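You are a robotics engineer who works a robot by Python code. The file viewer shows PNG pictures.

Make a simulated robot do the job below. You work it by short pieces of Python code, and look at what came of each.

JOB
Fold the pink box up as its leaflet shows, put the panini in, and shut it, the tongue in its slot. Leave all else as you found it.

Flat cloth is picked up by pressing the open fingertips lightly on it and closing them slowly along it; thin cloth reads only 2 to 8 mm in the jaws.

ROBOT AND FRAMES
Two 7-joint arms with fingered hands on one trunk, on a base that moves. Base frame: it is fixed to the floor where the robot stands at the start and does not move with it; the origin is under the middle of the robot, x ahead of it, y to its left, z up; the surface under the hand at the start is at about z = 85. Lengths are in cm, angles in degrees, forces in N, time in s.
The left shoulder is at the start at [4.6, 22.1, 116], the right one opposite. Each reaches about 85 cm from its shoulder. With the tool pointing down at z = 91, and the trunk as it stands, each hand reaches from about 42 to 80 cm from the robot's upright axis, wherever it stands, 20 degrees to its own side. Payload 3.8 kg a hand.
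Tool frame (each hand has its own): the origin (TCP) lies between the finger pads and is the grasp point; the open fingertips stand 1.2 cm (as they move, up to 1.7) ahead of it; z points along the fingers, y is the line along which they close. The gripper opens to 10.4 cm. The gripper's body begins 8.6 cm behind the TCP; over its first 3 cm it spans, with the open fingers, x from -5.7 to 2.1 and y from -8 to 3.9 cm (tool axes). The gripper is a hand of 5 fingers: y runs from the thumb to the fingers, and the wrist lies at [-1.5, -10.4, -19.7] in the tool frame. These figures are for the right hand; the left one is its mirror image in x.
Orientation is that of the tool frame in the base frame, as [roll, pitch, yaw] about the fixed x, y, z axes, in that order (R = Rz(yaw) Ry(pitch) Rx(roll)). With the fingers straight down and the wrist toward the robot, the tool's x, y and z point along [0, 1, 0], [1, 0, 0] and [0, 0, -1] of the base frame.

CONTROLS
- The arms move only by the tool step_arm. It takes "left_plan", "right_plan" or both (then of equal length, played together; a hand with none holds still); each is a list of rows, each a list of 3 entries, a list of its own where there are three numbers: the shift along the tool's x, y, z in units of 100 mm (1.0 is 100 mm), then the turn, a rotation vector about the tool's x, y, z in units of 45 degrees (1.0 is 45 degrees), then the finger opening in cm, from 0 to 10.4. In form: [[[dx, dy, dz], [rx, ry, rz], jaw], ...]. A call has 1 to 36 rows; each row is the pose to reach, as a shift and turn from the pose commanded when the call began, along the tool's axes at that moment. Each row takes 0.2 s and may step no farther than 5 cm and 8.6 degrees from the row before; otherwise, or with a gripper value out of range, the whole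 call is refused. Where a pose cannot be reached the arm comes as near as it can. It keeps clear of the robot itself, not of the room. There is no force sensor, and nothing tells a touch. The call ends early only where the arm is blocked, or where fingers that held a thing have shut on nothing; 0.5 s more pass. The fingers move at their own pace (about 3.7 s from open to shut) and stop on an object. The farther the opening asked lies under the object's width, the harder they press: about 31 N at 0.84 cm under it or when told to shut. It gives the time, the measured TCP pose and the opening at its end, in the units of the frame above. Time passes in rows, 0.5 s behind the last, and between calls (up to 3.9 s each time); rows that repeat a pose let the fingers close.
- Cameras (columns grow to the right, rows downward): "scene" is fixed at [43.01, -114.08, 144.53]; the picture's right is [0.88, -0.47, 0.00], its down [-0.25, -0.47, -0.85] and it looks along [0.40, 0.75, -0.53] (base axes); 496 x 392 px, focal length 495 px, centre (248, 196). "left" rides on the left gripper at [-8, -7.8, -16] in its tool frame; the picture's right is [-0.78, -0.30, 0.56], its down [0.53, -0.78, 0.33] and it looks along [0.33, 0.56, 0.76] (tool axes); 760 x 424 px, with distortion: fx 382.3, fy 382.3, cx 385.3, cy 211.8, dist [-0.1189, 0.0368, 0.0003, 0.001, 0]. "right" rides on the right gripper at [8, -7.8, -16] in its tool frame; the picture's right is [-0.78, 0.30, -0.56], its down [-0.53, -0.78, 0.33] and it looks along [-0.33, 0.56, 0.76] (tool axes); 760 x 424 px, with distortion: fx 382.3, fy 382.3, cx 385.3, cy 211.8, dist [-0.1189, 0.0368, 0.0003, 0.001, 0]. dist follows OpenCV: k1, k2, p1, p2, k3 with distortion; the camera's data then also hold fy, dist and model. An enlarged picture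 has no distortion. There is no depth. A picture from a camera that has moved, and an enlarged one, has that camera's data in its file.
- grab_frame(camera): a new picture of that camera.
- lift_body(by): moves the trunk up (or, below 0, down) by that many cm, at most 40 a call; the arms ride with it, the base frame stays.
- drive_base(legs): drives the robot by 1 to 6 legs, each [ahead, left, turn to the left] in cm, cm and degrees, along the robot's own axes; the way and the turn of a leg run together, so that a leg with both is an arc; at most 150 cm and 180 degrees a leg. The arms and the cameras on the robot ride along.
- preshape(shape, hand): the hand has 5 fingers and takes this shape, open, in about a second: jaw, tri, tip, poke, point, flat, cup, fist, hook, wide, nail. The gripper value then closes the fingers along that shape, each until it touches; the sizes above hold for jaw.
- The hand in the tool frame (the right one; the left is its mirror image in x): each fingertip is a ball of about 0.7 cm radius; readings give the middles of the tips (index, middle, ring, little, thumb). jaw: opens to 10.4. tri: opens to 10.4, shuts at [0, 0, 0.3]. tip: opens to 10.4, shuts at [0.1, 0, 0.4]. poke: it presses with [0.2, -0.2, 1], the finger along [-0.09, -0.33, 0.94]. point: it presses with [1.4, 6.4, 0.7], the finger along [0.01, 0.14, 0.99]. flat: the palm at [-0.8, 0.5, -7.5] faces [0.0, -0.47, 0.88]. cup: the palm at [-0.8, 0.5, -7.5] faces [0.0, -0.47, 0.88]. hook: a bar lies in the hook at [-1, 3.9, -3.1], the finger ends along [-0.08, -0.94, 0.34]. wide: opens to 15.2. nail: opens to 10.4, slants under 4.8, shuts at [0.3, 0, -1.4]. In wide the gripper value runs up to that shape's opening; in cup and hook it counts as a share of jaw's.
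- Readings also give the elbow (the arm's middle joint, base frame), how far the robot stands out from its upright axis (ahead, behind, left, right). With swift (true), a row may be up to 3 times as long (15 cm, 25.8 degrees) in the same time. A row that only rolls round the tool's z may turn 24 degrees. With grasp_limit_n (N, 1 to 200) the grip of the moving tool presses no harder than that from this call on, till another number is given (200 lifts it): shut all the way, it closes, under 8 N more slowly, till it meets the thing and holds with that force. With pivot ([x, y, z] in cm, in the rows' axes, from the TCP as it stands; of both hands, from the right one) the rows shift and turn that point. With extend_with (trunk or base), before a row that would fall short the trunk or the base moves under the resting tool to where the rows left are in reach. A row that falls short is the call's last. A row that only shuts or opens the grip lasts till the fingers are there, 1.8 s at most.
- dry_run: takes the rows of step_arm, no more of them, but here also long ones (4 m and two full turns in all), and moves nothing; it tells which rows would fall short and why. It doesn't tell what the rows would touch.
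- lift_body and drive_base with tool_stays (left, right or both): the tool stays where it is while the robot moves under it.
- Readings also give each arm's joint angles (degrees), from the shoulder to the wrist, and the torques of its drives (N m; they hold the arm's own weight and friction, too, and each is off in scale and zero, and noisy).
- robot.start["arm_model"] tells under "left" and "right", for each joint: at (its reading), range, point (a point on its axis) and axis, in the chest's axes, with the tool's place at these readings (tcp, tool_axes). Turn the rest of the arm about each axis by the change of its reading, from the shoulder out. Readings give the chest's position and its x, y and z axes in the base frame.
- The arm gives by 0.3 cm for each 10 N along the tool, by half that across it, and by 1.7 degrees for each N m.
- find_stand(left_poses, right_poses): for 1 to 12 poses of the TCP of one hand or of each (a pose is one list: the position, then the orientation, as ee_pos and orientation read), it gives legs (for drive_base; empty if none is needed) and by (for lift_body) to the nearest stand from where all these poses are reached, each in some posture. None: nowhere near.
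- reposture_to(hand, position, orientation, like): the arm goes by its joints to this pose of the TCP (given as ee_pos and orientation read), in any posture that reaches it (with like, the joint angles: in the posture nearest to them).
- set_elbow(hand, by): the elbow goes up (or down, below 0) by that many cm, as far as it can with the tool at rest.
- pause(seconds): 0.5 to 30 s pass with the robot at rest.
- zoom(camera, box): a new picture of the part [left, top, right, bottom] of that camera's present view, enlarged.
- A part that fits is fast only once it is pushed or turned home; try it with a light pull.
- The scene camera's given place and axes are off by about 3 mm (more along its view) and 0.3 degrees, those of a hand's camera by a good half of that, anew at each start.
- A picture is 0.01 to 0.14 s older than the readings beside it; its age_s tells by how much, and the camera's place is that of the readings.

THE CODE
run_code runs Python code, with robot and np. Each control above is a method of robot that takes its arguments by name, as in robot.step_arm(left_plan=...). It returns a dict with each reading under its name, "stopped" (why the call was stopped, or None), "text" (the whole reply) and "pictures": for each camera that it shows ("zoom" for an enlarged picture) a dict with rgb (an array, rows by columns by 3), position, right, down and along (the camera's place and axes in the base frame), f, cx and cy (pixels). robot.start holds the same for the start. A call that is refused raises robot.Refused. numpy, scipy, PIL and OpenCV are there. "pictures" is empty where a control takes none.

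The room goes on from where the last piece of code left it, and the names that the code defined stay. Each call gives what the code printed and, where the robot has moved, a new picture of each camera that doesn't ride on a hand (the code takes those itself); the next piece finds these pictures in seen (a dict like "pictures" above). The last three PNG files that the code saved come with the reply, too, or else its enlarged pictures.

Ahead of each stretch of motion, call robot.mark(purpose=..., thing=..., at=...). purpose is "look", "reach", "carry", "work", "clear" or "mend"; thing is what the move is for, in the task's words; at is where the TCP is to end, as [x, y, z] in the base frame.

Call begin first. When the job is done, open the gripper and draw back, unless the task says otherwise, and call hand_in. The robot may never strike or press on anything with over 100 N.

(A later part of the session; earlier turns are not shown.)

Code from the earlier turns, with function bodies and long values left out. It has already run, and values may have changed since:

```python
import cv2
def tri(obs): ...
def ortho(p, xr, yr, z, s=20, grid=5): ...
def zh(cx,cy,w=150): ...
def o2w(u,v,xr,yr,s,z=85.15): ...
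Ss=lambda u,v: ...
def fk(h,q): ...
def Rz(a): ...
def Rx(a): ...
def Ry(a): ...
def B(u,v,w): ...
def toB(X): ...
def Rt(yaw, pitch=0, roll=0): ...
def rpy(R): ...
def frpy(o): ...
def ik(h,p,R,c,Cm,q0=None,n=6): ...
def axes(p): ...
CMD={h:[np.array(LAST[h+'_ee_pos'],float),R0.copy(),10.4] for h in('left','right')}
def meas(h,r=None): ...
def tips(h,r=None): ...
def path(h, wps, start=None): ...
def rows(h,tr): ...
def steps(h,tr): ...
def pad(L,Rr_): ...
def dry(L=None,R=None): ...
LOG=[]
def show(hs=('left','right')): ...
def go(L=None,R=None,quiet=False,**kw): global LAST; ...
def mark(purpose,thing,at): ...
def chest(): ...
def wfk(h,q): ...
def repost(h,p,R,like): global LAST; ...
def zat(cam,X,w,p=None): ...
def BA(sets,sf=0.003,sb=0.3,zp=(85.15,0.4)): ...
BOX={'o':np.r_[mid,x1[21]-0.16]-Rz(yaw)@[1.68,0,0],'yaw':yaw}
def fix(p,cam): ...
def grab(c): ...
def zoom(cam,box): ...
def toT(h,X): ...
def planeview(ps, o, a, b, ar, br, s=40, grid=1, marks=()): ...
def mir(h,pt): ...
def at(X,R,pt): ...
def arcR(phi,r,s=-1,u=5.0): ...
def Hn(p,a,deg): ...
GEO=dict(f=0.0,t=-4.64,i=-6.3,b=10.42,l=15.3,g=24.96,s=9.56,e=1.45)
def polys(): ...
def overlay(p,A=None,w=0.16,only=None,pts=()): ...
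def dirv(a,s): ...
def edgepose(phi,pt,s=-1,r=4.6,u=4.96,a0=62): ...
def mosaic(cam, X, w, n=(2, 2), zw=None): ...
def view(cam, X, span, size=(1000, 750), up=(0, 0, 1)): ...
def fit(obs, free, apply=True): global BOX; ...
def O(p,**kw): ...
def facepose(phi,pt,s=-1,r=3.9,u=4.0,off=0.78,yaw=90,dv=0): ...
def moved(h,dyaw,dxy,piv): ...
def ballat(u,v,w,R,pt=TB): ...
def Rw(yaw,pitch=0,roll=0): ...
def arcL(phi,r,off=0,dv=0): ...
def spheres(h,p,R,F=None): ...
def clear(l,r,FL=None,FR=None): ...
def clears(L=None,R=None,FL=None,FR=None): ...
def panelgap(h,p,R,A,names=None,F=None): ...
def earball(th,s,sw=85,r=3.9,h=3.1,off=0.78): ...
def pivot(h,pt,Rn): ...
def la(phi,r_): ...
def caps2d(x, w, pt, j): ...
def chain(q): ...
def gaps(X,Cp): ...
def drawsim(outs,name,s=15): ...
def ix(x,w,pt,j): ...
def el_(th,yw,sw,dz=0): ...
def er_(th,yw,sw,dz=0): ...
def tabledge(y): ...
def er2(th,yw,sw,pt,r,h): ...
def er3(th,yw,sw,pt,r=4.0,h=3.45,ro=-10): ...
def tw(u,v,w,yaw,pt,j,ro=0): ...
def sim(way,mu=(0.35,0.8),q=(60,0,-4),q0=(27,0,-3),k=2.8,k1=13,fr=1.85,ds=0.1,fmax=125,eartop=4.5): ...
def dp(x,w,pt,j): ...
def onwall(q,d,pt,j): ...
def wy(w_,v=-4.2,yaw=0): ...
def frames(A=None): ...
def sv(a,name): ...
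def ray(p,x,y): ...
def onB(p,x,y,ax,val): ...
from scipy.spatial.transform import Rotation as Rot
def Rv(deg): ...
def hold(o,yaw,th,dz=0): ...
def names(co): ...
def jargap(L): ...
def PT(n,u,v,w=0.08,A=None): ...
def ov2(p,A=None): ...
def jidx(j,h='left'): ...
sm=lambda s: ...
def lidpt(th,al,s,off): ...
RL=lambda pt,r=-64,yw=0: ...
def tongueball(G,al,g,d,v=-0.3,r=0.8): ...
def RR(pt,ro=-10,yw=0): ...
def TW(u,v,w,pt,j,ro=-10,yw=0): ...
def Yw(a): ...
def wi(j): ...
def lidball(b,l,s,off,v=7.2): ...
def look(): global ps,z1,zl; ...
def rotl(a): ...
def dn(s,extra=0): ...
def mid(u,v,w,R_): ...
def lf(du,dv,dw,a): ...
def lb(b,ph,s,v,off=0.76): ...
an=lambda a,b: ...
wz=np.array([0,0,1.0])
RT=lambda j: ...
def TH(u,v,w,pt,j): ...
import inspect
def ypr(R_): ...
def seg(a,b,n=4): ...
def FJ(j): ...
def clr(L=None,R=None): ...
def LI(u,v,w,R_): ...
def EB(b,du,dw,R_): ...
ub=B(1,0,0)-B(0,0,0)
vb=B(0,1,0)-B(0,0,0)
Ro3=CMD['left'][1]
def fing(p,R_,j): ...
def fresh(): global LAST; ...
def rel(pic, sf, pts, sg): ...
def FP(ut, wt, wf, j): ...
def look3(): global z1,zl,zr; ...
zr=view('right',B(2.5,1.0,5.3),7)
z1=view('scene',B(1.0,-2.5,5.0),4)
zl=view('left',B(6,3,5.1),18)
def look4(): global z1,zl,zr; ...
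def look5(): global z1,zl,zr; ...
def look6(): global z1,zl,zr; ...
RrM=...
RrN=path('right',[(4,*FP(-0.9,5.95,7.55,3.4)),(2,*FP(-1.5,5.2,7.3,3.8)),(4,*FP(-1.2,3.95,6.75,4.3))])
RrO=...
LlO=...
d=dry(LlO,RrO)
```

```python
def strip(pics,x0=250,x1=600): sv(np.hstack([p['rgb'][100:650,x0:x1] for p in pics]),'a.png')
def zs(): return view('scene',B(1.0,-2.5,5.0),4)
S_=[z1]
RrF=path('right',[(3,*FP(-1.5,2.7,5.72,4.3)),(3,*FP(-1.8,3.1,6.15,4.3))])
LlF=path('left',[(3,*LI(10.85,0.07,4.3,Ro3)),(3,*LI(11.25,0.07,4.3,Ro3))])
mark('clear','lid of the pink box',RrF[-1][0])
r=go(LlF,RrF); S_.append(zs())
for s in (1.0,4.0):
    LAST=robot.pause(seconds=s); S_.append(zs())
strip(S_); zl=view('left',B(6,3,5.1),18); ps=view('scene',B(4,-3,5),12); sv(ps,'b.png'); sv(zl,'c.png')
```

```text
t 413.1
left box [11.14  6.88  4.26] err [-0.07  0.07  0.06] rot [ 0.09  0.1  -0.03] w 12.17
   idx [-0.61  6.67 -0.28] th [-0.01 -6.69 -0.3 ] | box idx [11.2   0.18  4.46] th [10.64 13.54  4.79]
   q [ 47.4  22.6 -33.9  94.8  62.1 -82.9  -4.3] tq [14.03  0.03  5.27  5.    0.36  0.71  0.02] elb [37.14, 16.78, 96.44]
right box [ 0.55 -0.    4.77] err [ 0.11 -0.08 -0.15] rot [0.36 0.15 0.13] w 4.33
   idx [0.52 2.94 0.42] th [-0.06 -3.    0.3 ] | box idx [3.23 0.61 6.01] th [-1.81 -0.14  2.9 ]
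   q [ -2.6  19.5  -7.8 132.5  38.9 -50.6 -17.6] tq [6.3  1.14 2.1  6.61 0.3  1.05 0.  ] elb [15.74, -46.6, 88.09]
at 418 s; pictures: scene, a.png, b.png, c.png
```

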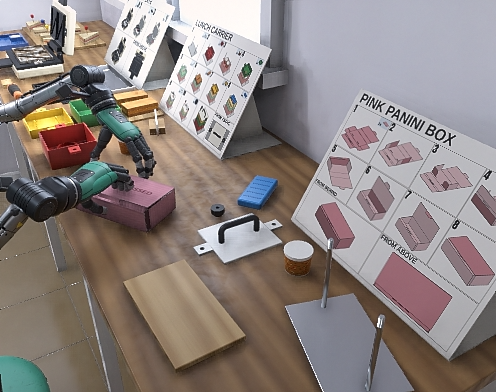

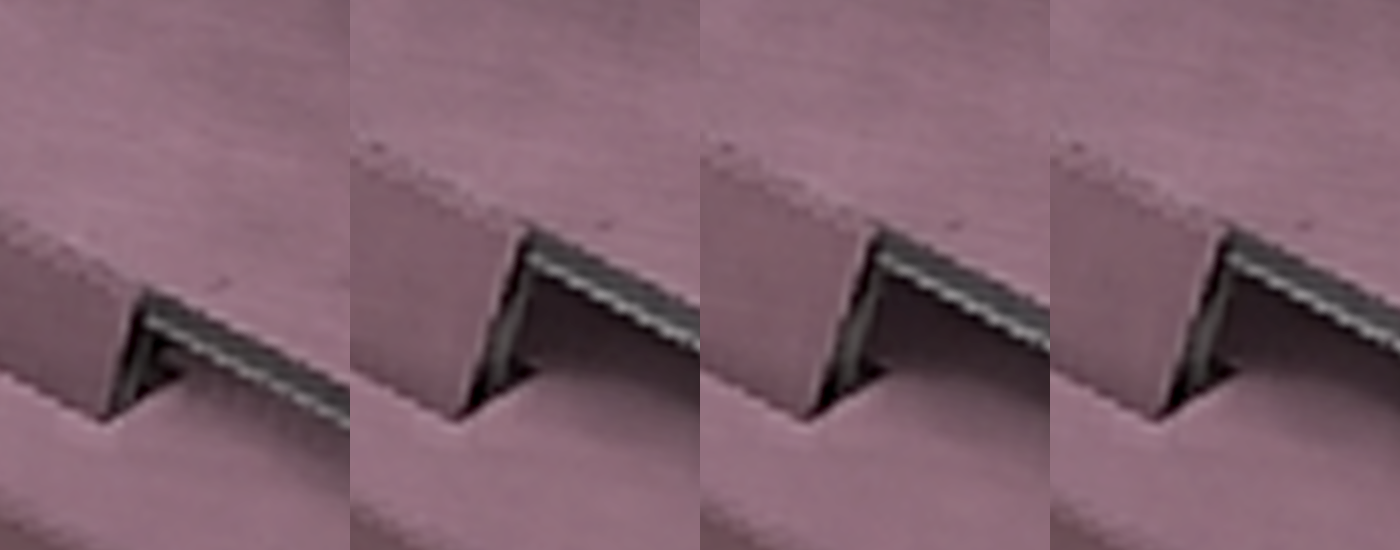

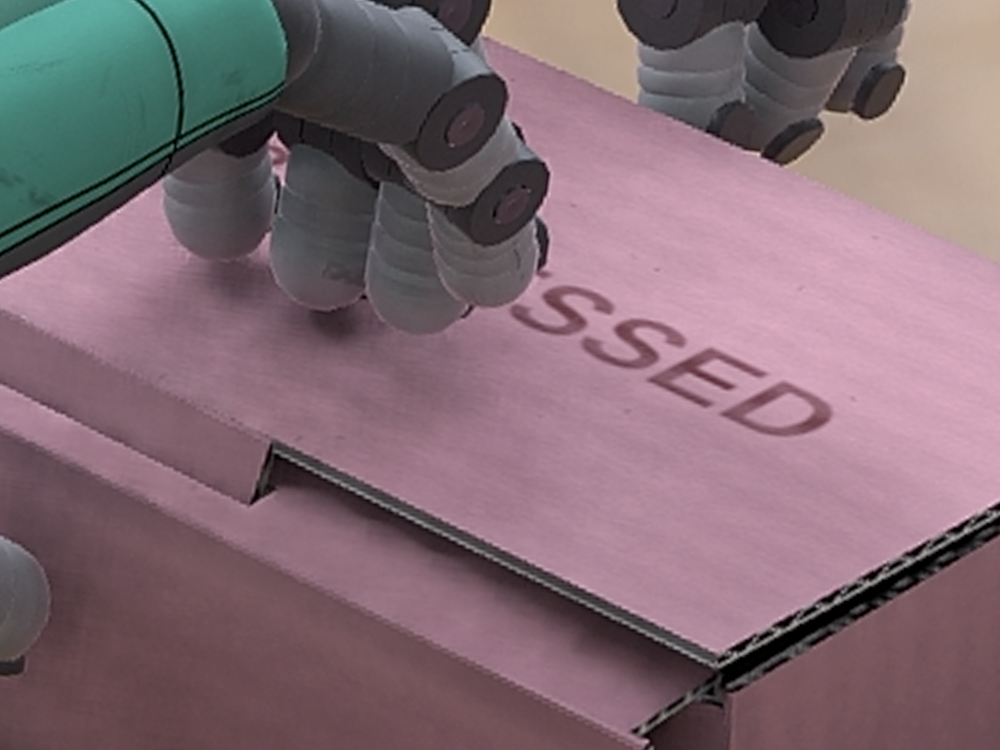

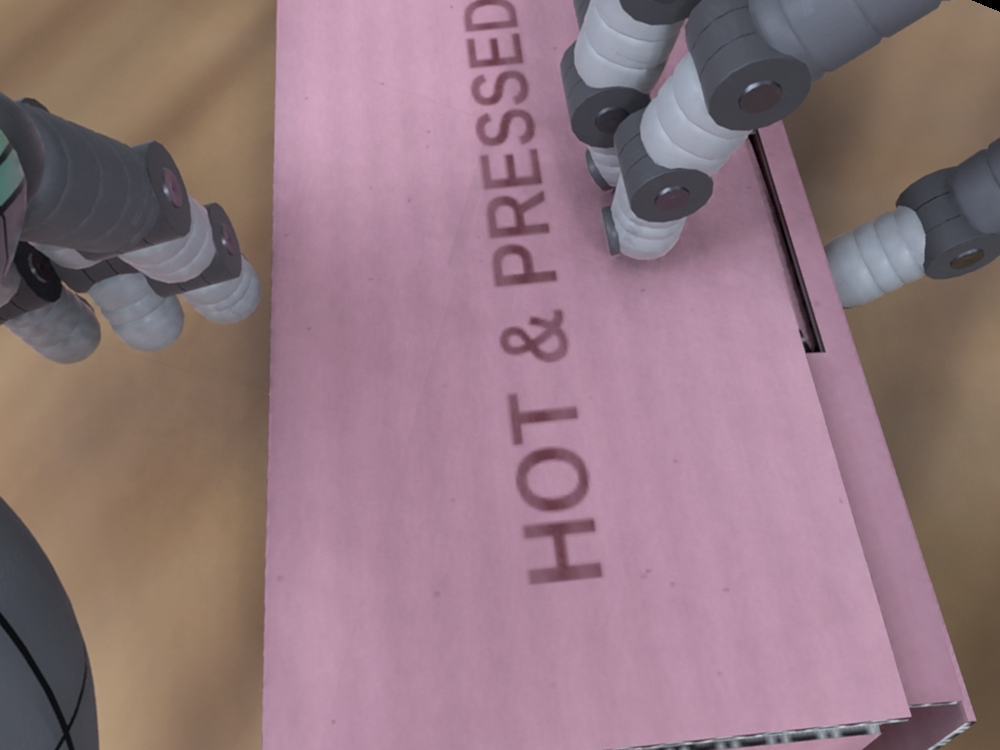

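```python
S_=[]; mark('work','tongue of the pink box',FP(-1.95,2.2,5.2,4.3)[0])
for ut,wf in [(-1.87,5.85),(-1.92,5.7),(-1.95,5.55),(-1.95,5.4),(-1.95,5.2)]:
    r=go(None,path('right',[(1,*FP(ut,wf-3.05,wf,4.3))]),quiet=True); S_.append(zs())
    p,R_=meas('right'); print(wf,np.round((p-CMD['right'][0])@Rz(BOX['yaw']),2),np.round(LAST['right_joint torques'],2))
strip(S_,280,520); ps=view('scene',B(5.0,-9.6,4.0),11); sv(ps,'c.png')
```

```text
5.85 [ 0.01 -0.02 -0.08] [ 4.56  2.15  2.01  6.23  0.26  0.84 -0.03]
5.7 [ 0.09 -0.08  0.07] [ 4.11  2.42  1.85  5.57  0.22  0.39 -0.02]
5.55 [ 0.12 -0.01  0.26] [ 3.19  1.54  1.2   5.23  0.22  0.14 -0.02]
5.4 [ 0.14 -0.01  0.37] [ 3.4   2.71  1.42  4.52  0.18 -0.06 -0.07]
5.2 [ 0.08 -0.11  0.52] [ 1.4   2.94  0.65  3.65  0.12 -0.69 -0.07]
at 421 s; pictures: scene, a.png, c.png
```

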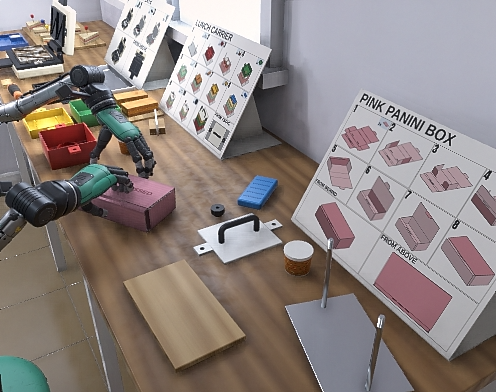

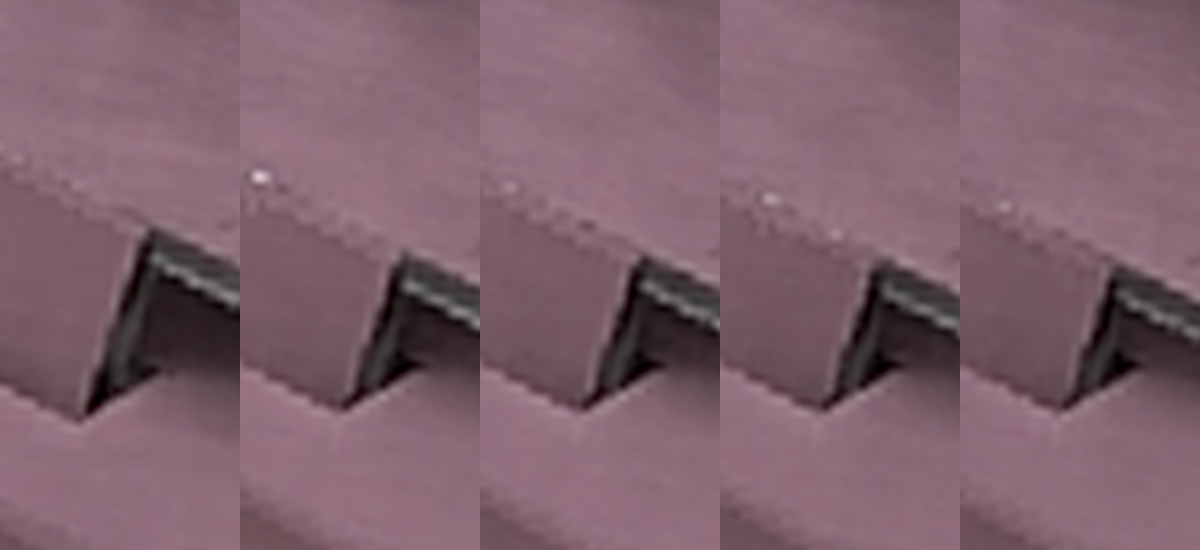

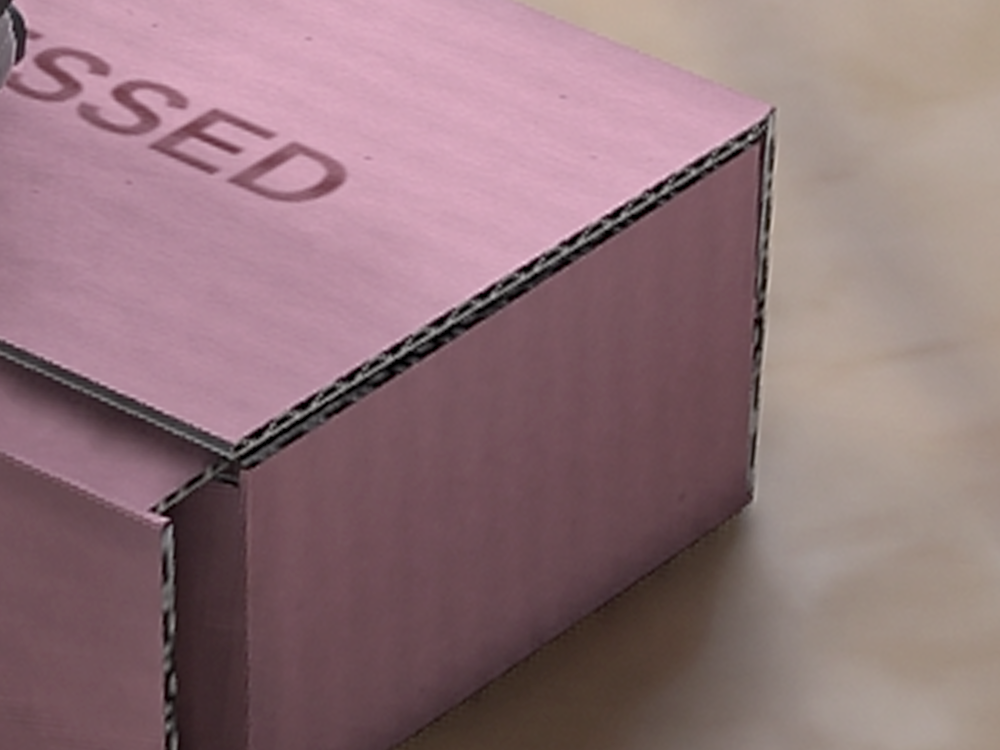

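```python
S_=[S_[-1]]; mark('work','tongue of the pink box',FP(-1.95,1.55,4.6,4.3)[0])
for ut,wf in [(-1.97,5.05),(-2.0,4.9),(-2.0,4.75),(-2.0,4.6)]:
    r=go(None,path('right',[(1,*FP(ut,wf-3.05,wf,4.3))]),quiet=True); S_.append(zs())
    p,R_=meas('right'); print(wf,np.round((p-CMD['right'][0])@Rz(BOX['yaw']),2),np.round(LAST['right_joint torques'],2))
strip(S_,280,520); ps=view('scene',B(5.0,-9.6,4.0),11); sv(ps,'c.png'); zr=view('right',B(0.5,2.5,5.1),3); sv(zr,'b.png'); show()
```

```text
5.05 [ 0.09 -0.13  0.67] [ 1.57  3.34  0.65  1.88  0.01 -1.18 -0.09]
4.9 [ 0.1  -0.12  0.81] [-0.4   3.76  0.34  0.63 -0.28 -1.7  -0.1 ]
4.75 [ 0.19 -0.16  0.8 ] [-1.28  3.89 -0.03  0.31 -0.33 -2.15 -0.07]
4.6 [0.05 0.08 1.  ] [-2.04  3.57  0.17 -0.38 -0.65 -2.39 -0.11]
left box [11.12  7.04  4.15] err [-0.08  0.22 -0.05] rot [-0.05  0.21  0.16] w 12.17
   idx [-0.61  6.67 -0.28] th [-0.01 -6.69 -0.3 ] | box idx [11.17  0.34  4.37] th [10.64 13.7   4.65]
   q [ 47.3  22.6 -33.9  94.8  62.1 -82.9  -4.3] tq [13.68  0.57  5.59  4.8   0.45  0.63  0.05] elb [36.82, 16.99, 96.27]
right box [0.29 0.16 4.37] err [0.05 0.08 1.  ] rot [-1.54 -0.4  -0.12] w 4.38
   idx [0.56 2.91 0.39] th [-0.06 -3.    0.3 ] | box idx [2.89 0.82 5.7 ] th [-2.    0.01  2.42]
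   q [ -4.7  20.2  -7.7 131.9  40.4 -46.2 -20. ] tq [-2.04  3.57  0.17 -0.38 -0.65 -2.39 -0.11] elb [14.63, -46.93, 88.67]
at 424 s; pictures: scene, a.png, c.png, b.png
```

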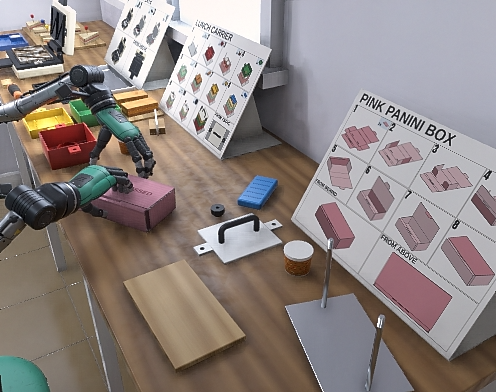

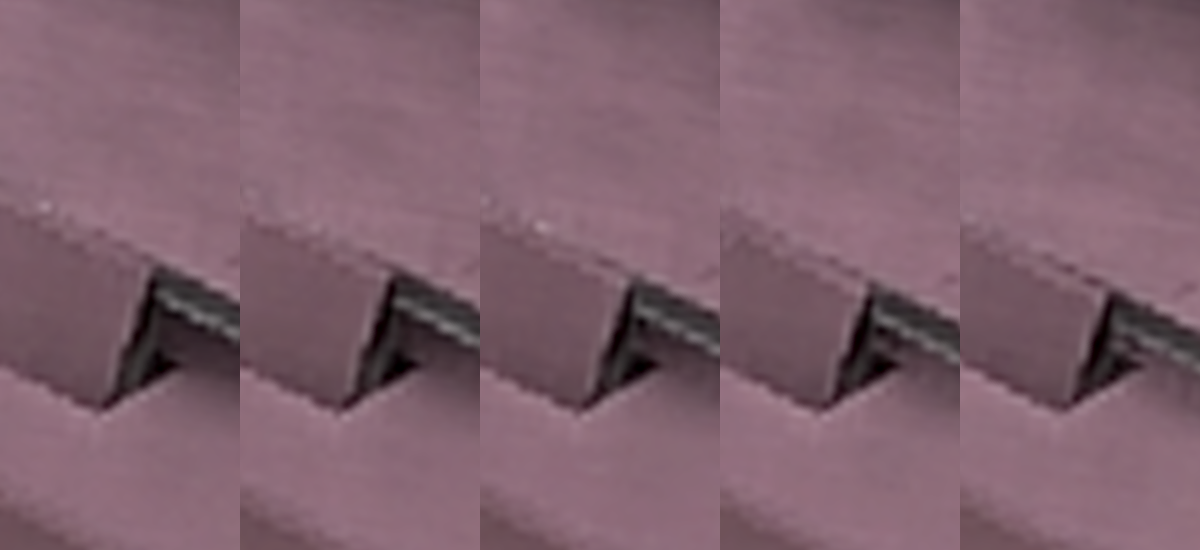

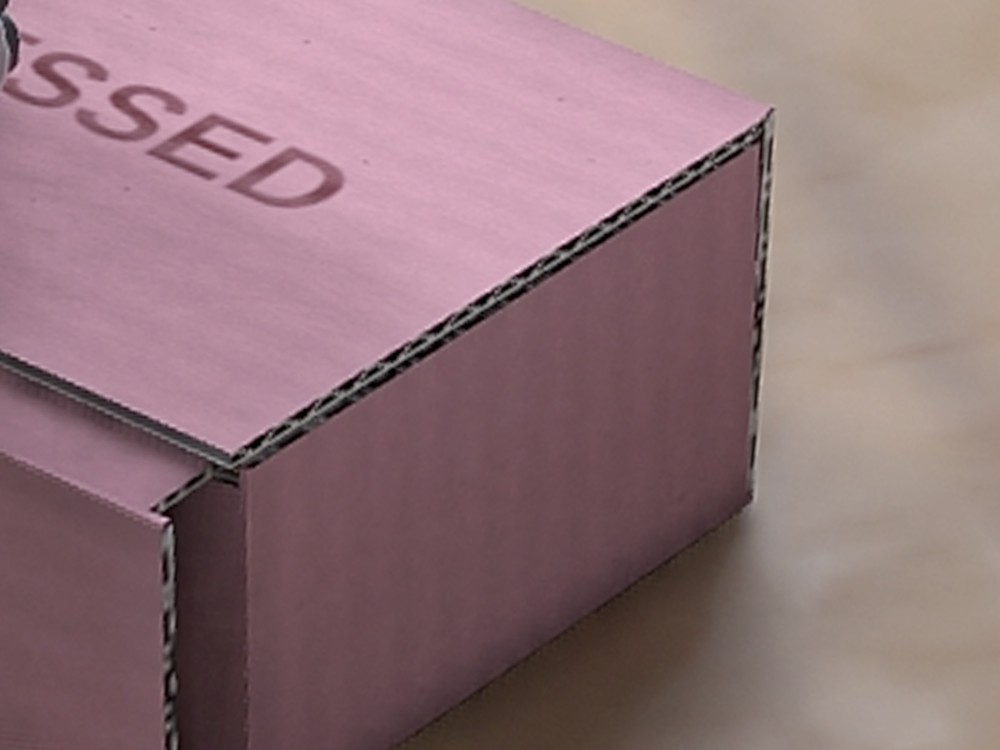

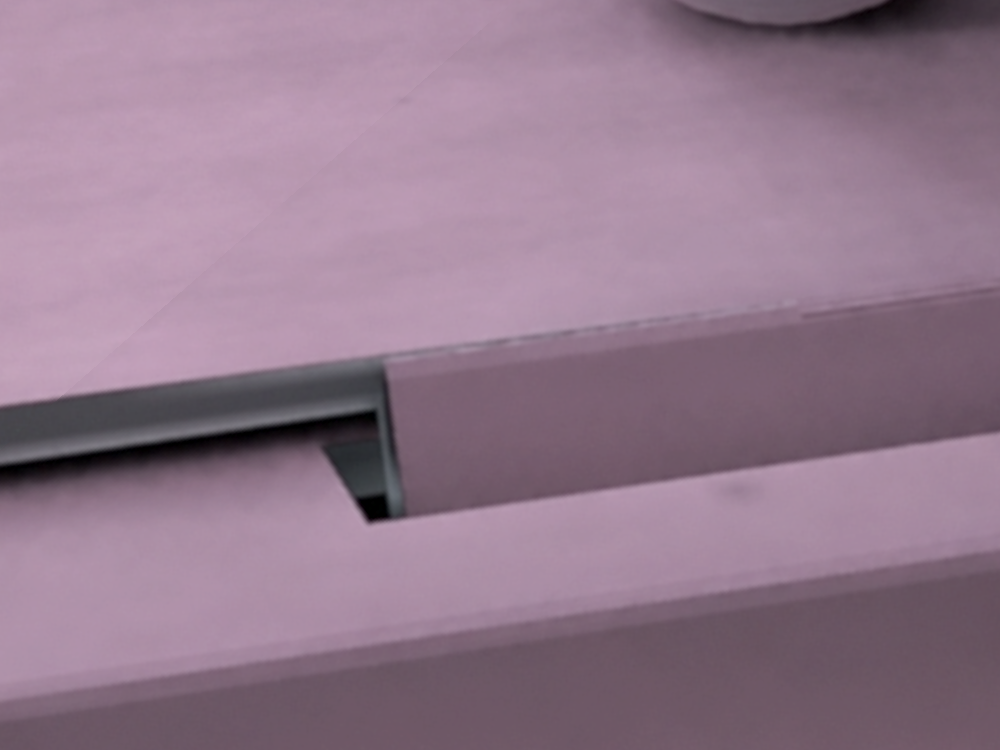

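```python
am=robot.start['arm_model']['right']; print(am.keys() if isinstance(am,dict) else type(am)); print(str(am)[:700]); print([k for k in LAST if 'chest' in k], [LAST[k] for k in LAST if 'chest' in k])
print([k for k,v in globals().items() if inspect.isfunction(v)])
```

```text
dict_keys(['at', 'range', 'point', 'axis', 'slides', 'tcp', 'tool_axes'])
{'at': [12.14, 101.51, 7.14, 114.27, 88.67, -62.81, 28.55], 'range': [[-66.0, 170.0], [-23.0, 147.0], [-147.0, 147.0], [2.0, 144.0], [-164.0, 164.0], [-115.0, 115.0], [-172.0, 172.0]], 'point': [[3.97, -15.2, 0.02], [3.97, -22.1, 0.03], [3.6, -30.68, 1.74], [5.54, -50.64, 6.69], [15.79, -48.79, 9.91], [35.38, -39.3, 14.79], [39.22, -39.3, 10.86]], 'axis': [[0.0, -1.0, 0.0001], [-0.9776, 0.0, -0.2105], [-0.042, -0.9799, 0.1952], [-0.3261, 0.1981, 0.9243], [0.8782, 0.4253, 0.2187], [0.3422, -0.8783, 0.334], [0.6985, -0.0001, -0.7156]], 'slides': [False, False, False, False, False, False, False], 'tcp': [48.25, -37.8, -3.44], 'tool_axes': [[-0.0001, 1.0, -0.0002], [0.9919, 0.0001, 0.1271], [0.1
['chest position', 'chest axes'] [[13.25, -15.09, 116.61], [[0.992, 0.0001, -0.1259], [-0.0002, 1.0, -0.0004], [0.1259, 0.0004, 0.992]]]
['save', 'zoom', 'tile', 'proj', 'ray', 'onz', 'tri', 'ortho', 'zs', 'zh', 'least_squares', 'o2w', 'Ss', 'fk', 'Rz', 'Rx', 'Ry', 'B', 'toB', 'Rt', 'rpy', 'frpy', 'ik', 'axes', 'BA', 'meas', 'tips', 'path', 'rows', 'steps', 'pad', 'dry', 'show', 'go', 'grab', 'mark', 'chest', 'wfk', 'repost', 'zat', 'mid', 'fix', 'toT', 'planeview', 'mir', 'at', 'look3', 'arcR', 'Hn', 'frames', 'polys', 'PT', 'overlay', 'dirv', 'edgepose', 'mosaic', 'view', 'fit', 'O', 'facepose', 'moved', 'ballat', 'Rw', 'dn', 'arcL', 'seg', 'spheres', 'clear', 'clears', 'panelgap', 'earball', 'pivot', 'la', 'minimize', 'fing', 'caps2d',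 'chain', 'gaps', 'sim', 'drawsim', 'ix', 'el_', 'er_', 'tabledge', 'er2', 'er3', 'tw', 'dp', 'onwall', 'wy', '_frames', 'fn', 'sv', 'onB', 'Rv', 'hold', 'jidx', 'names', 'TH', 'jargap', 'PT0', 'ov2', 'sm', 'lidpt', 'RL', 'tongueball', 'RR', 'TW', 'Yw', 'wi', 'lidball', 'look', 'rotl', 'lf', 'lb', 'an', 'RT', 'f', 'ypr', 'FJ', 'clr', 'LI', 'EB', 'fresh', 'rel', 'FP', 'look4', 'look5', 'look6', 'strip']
at 424 s; pictures: none, as the robot has not moved
```

```python
def Jac(h,r,X):
    m=robot.start['arm_model'][h]; P=np.array(m['point'],float); A_=np.array(m['axis'],float); q=np.array(r[h+'_joint angles'])-m['at']
    for i in range(7):
        Rr=Rot.from_rotvec(np.radians(q[i])*A_[i]/np.linalg.norm(A_[i])).as_matrix()
        P[i+1:]=P[i]+(P[i+1:]-P[i])@Rr.T; A_[i+1:]=A_[i+1:]@Rr.T
    Cx=np.array(r['chest axes']); P=np.array(r['chest position'])+P@Cx; A_=A_@Cx
    return np.cross(A_,(X-P)/100)
def force(h,r,r0,k=1):
    J=Jac(h,r,tips(h,r)[k]); dt=np.array(r[h+'_joint torques'])-np.array(r0[h+'_joint torques']); Wt=1/np.array([.7,.7,.35,.35,.1,.1,.05])
    F=np.linalg.lstsq(-J*Wt[:,None],dt*Wt,rcond=None)[0]; Cv=np.linalg.inv((J*Wt[:,None]).T@(J*Wt[:,None])); M_=Rz(BOX['yaw'])
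    return np.round(F@M_,1),np.round(np.sqrt(np.diag(M_.T@Cv@M_)),1)
r0=LOG[-10][1]; print(r0['t'])
for c,r in LOG[-11:]: print(r['t'],*force('right',r,r0))
r0=[r for c,r in LOG if abs(r['t']-363.3)<0.2][0]
for c,r in LOG[-40:]:
    if 300<r['t']<412: print(r['t'],'L',force('left',r,r0,0)[0],'R',force('right',r,r0)[0] if 325<r['t']<380 or 392<r['t']<394 else '')
```

```text
413.1
411.3 [-0.5 -0.9  3.9] [1.5 0.4 0.6]
413.1 [0. 0. 0.] [1.5 0.4 0.6]
418.7 [ 1.1 -0.   0.8] [1.5 0.4 0.6]
419.5 [ 2.3 -0.3  2.2] [1.5 0.4 0.6]
420.0 [ 1.7 -1.   3.5] [1.6 0.4 0.6]
420.7 [ 1.9 -0.6  4.4] [1.6 0.4 0.6]
421.5 [ 3.  -1.4  6.8] [1.6 0.4 0.6]
422.1 [ 1.2 -1.   9.7] [1.6 0.4 0.6]
422.8 [ 1.4 -0.6 12.4] [1.6 0.4 0.6]
423.6 [ 3.3 -1.1 13.5] [1.6 0.4 0.6]
424.3 [ 3.6 -0.2 14.9] [1.6 0.4 0.6]
306.3 L [1.3 0.  0.2] R 
308.7 L [ 0.5 -0.4 -0. ] R 
311.7 L [ 1.8  0.3 -0.1] R 
312.7 L [ 1.5  0.2 -0.7] R 
318.6 L [0.4 0.1 0.3] R 
323.3 L [ 0.5 -0.1 -0.2] R 
325.9 L [ 0.3 -0.5 -0.6] R [ 0.1 -0.2 -0.2]
329.7 L [1.  0.3 0.7] R [ 1.2 -0.4 -0.9]
332.0 L [ 2.5 -0.1  0.4] R [-1.7 -0.5  1.4]
333.4 L [ 2.9 -0.1  0.3] R [-1.8  0.8  5.5]
335.3 L [-0.   0.1  0.2] R [ 0.6 -0.1  0.1]
338.2 L [ 3.7 -0.2  0.1] R [-3.8  1.8  8.5]
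340.0 L [ 4.4 -0.4 -0.2] R [-4.8  1.   8.5]
341.4 L [ 5.2 -0.3 -0.2] R [-4.9  0.6  6.1]
363.3 L [0. 0. 0.] R [0. 0. 0.]
373.8 L [5.7 0.9 0.4] R [-6.6  0.4  6.3]
375.4 L [3.9 0.  0.2] R [-4.4 -0.2 -0.5]
377.4 L [ 0.2 -0.1  0.3] R [ 1.4 -0.3 -0.4]
384.5 L [ 0.5  0.1 -0. ] R 
387.0 L [ 2.2 -0.1 -0.6] R 
390.0 L [1.2 0.2 0.3] R 
393.1 L [ 1.3 -0.2  0.2] R [-0.2  0.2  3.4]
396.3 L [0.2 0.4 0.5] R 
398.4 L [0.1 0.2 0.4] R 
400.0 L [ 0.7 -0.4  0.2] R 
400.7 L [ 0.4 -0.6 -0.7] R 
403.0 L [0.2 0.2 0.3] R 
405.3 L [ 0.6  0.1 -0.6] R 
408.0 L [ 0.2 -0.2 -0.5] R 
411.3 L [2.  0.4 0.4] R
at 424 s; pictures: none, as the robot has not moved
```

```python
print(GEO)
a=zoom('scene',[412,150,482,205]); b=zoom('scene',[370,128,440,183])
sv(np.hstack([np.asarray(b['rgb']),np.asarray(a['rgb'])]).repeat(2,0).repeat(2,1),'a.png')
zl2=view('left',B(0.3,9,3.0),7); im=zl2['rgb'].astype(float); sv(np.clip(255*(im/255)**0.7,0,255),'b.png')
p5=view('scene',B(0.3,-9.5,2.5),7); im=p5['rgb'].astype(float); sv(np.clip(1.5*255*(im/255)**0.9,0,255),'c.png')
```

```text
{'f': 0.0, 't': -4.64, 'i': -6.3, 'b': 10.42, 'l': 15.3, 'g': 24.96, 's': 9.56, 'e': 1.45}
at 424 s; pictures: a.png, b.png, c.png
```

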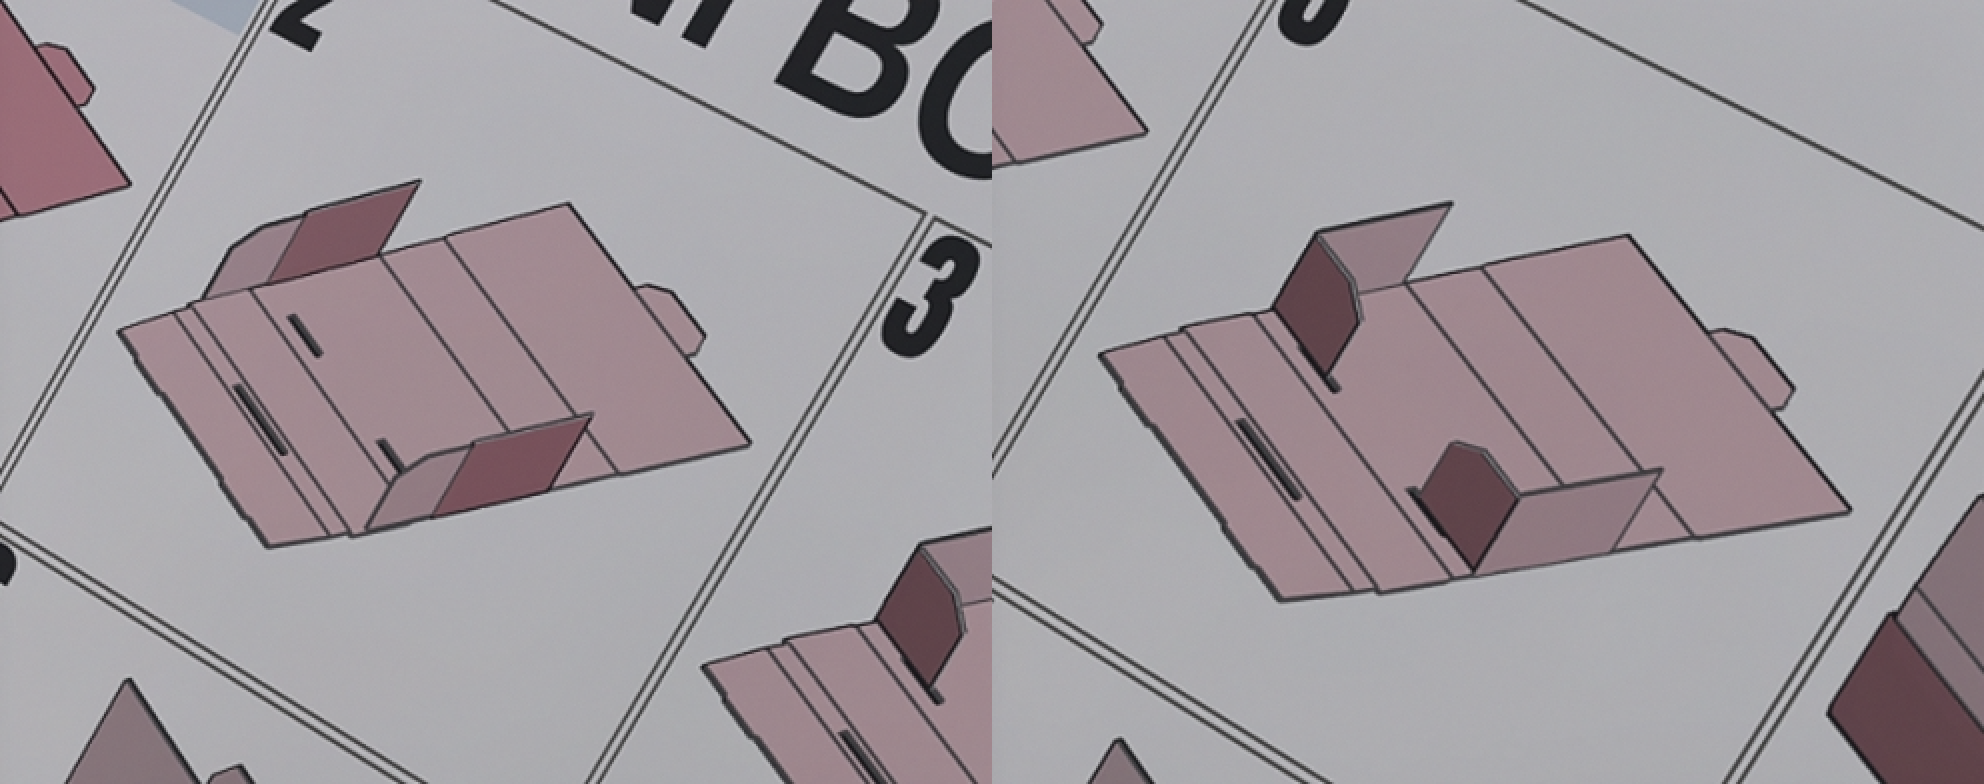

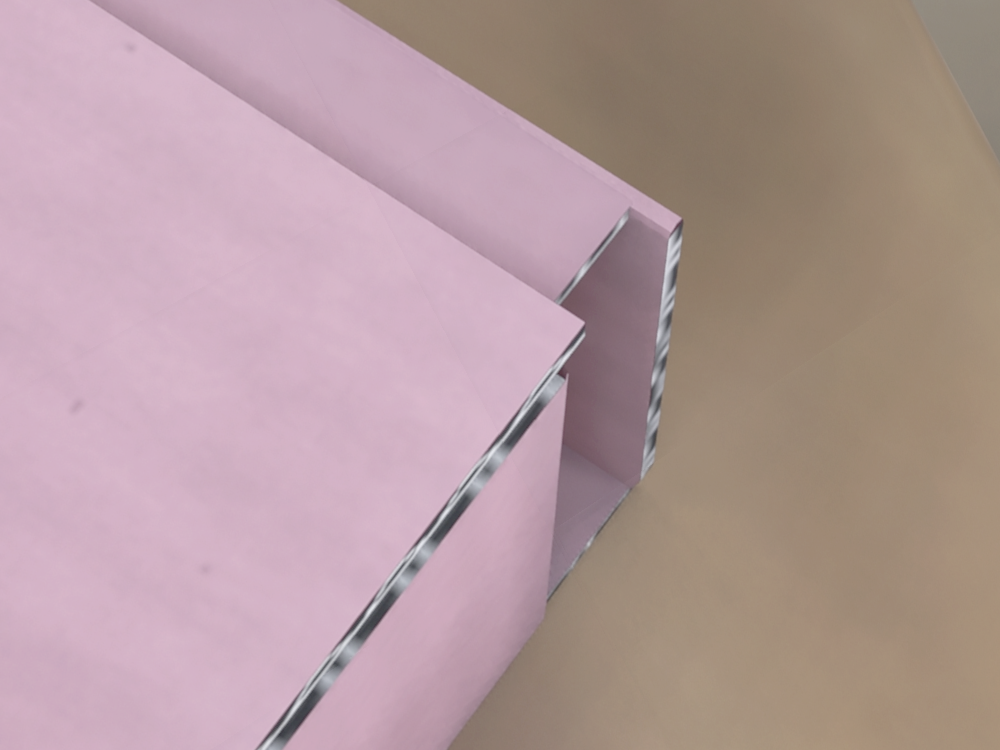

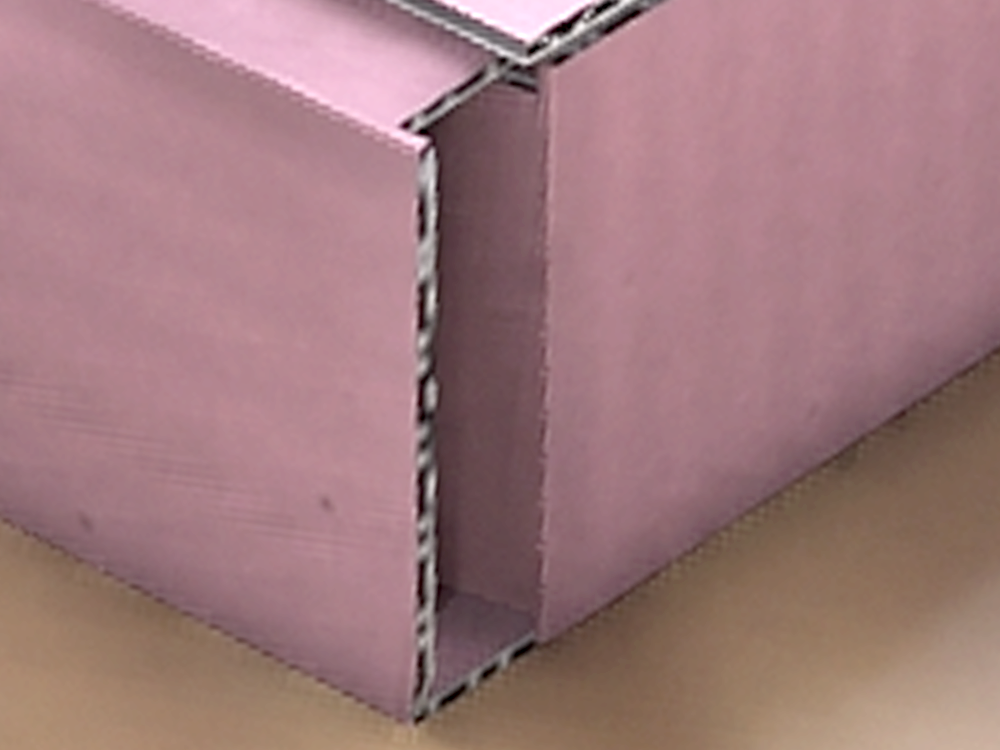

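```python
S_=[zs()]
RrF=path('right',[(6,*FP(-2.0,2.6,5.65,4.3)),(6,*FP(-2.0,3.5,6.55,4.3))])
mark('clear','lid of the pink box',RrF[-1][0])
r=go(None,RrF); S_.append(zs())
for s in (2.0,10.0):
    LAST=robot.pause(seconds=s); S_.append(zs())
strip(S_); zl=view('left',B(6,3,5.1),18); ps=view('scene',B(4,-4,4.5),15); sv(ps,'b.png'); sv(zl,'c.png')
```

```text
t 427.3
left box [11.15  6.85  4.12] err [-0.06  0.03 -0.08] rot [0.12 0.2  0.06] w 12.17
   idx [-0.61  6.67 -0.28] th [-0.01 -6.69 -0.3 ] | box idx [11.2   0.15  4.32] th [10.66 13.51  4.65]
   q [ 47.3  22.6 -33.9  94.8  62.1 -82.9  -4.3] tq [13.5   0.5   5.53  4.94  0.4   0.58  0.02] elb [37.0, 16.66, 96.55]
right box [0.29 0.   5.4 ] err [ 0.05 -0.07  0.08] rot [ 0.16 -0.07  0.11] w 4.26
   idx [0.58 2.81 0.39] th [-0.06 -3.    0.3 ] | box idx [2.85 0.67 6.6 ] th [-2.06 -0.13  3.52]
   q [ -2.9  20.1  -7.4 133.4  39.2 -50.5 -17.2] tq [ 5.24  1.7   2.24  6.44  0.39  1.1  -0.04] elb [15.41, -46.61, 88.23]
at 439 s; pictures: scene, a.png, b.png, c.png
```

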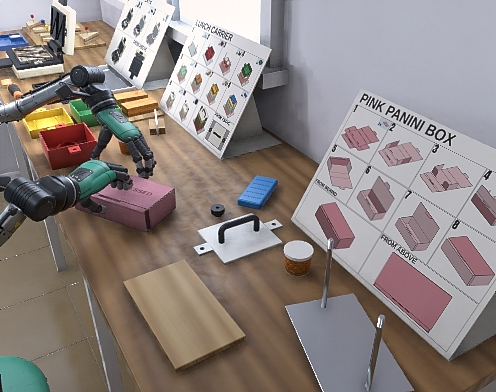

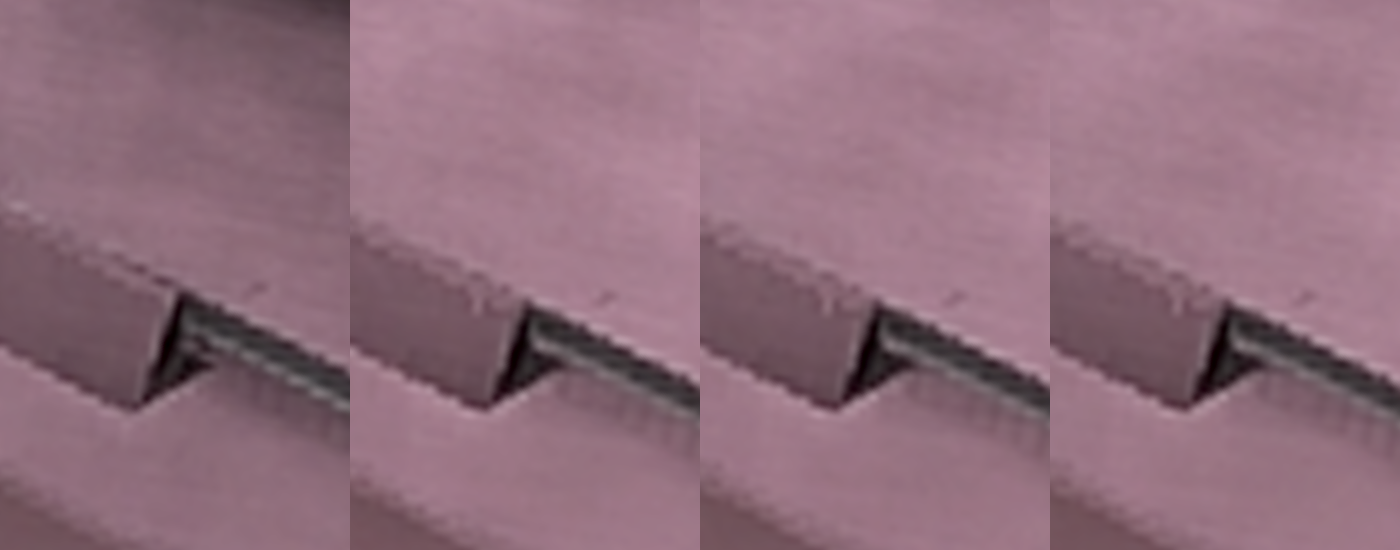

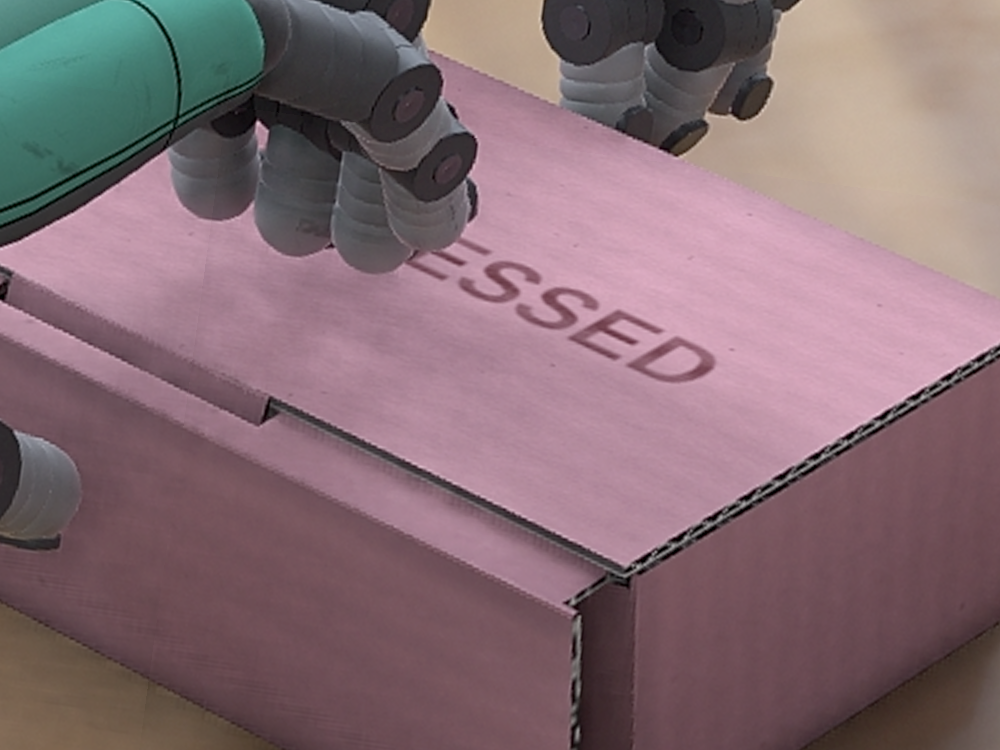

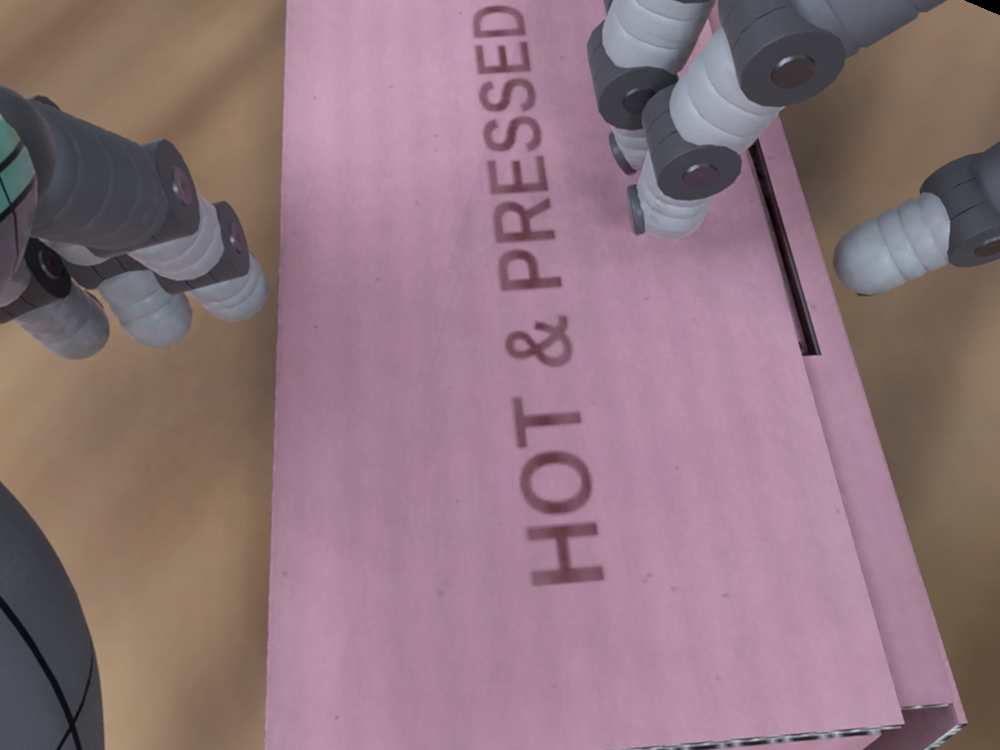

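```python
pR,RR_,jR=CMD['right']; pL,RL_,jL=CMD['left']
RrZ=path('right',[(3,pR+2.5*wz-0.7*ub,RR_,5.6),(9,pR+13*wz-1.0*ub-9*vb,Rt(-10,25,0),9.6)])
LlZ=path('left',[(3,pL+0.8*ub+2.5*wz,RL_,jL),(9,pL+13*wz+6*vb-1.0*ub,Rt(-75,3,-10),jL)])
d=dry(LlZ,RrZ); clr(LlZ,RrZ); print('jar',jargap(LlZ))
if 'short' not in d['text']:
    mark('clear','pink box',RrZ[-1][0])
    r=go(LlZ,RrZ)
    S_=[S_[-1],zs()]
    LAST=robot.pause(seconds=20.0); S_.append(zs()); strip(S_)
    pw=view('scene',B(5,0,3),28); sv(pw,'b.png')
    p0=np.asarray(robot.start['pictures']['scene']['rgb']); p1=np.asarray(grab('scene')['rgb'])
    sv(cv2.resize(np.hstack([p0,p1]).astype(np.uint8),None,fx=2,fy=2,interpolation=cv2.INTER_CUBIC),'c.png')
```

```text
left 12 rows, max step [1.6 1.5]
right 12 rows, max step [1.8 1.6]
every row is in reach
left fingertips at the last pose, as now bent (base frame): [[64.1, -12.4, 103.1], [65.2, -11.1, 102.7], [66.3, -9.9, 102.8], [67.3, -8.1, 104.5], [54.2, -3.4, 102.5]]
right fingertips at the last pose, as now bent (base frame): [[65.1, -30.1, 104.4], [65.8, -31.7, 104.4], [66.4, -33.1, 104.9], [66.7, -34.6, 106.0], [60.5, -32.9, 102.1]]
hand-hand (7.4, 'i', 'm', 0) [7.4, 7.8, 8.1, 8.1, 8.1, 8.5, 9.2, 10.3, 11.6, 12.9, 14.2, 15.2]
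jar 12.53584735090673
t 442.1
left box [10.08 12.92 17.03] err [-0.13  0.1  -0.17] rot [-0.08 -0.11  0.12] w 12.17
   idx [-0.61  6.67 -0.28] th [-0.01 -6.69 -0.3 ] | box idx [11.31  6.37 17.77] th [ 8.34 19.39 16.97]
   q [ 50.1  31.  -24.8 118.5  62.  -93.7  15.6] tq [12.75  1.69  5.38  2.68  0.16  0.71  0.  ] elb [36.81, 21.13, 98.99]
right box [-0.64 -8.91 18.4 ] err [0.12 0.01 0.08] rot [-0.    0.08  0.07] w 9.6
   idx [0.59 5.52 0.44] th [ 0.03 -5.59  0.28] | box idx [ 4.57 -9.24 20.34] th [-5.51 -8.02 15.78]
   q [ 25.4  23.3  -0.2 133.3  38.  -83.5   2.6] tq [ 9.18  3.48  3.16  4.26  0.08  1.12 -0.03] elb [28.92, -48.67, 91.33]
at 462 s; pictures: scene, a.png, b.png, c.png
```

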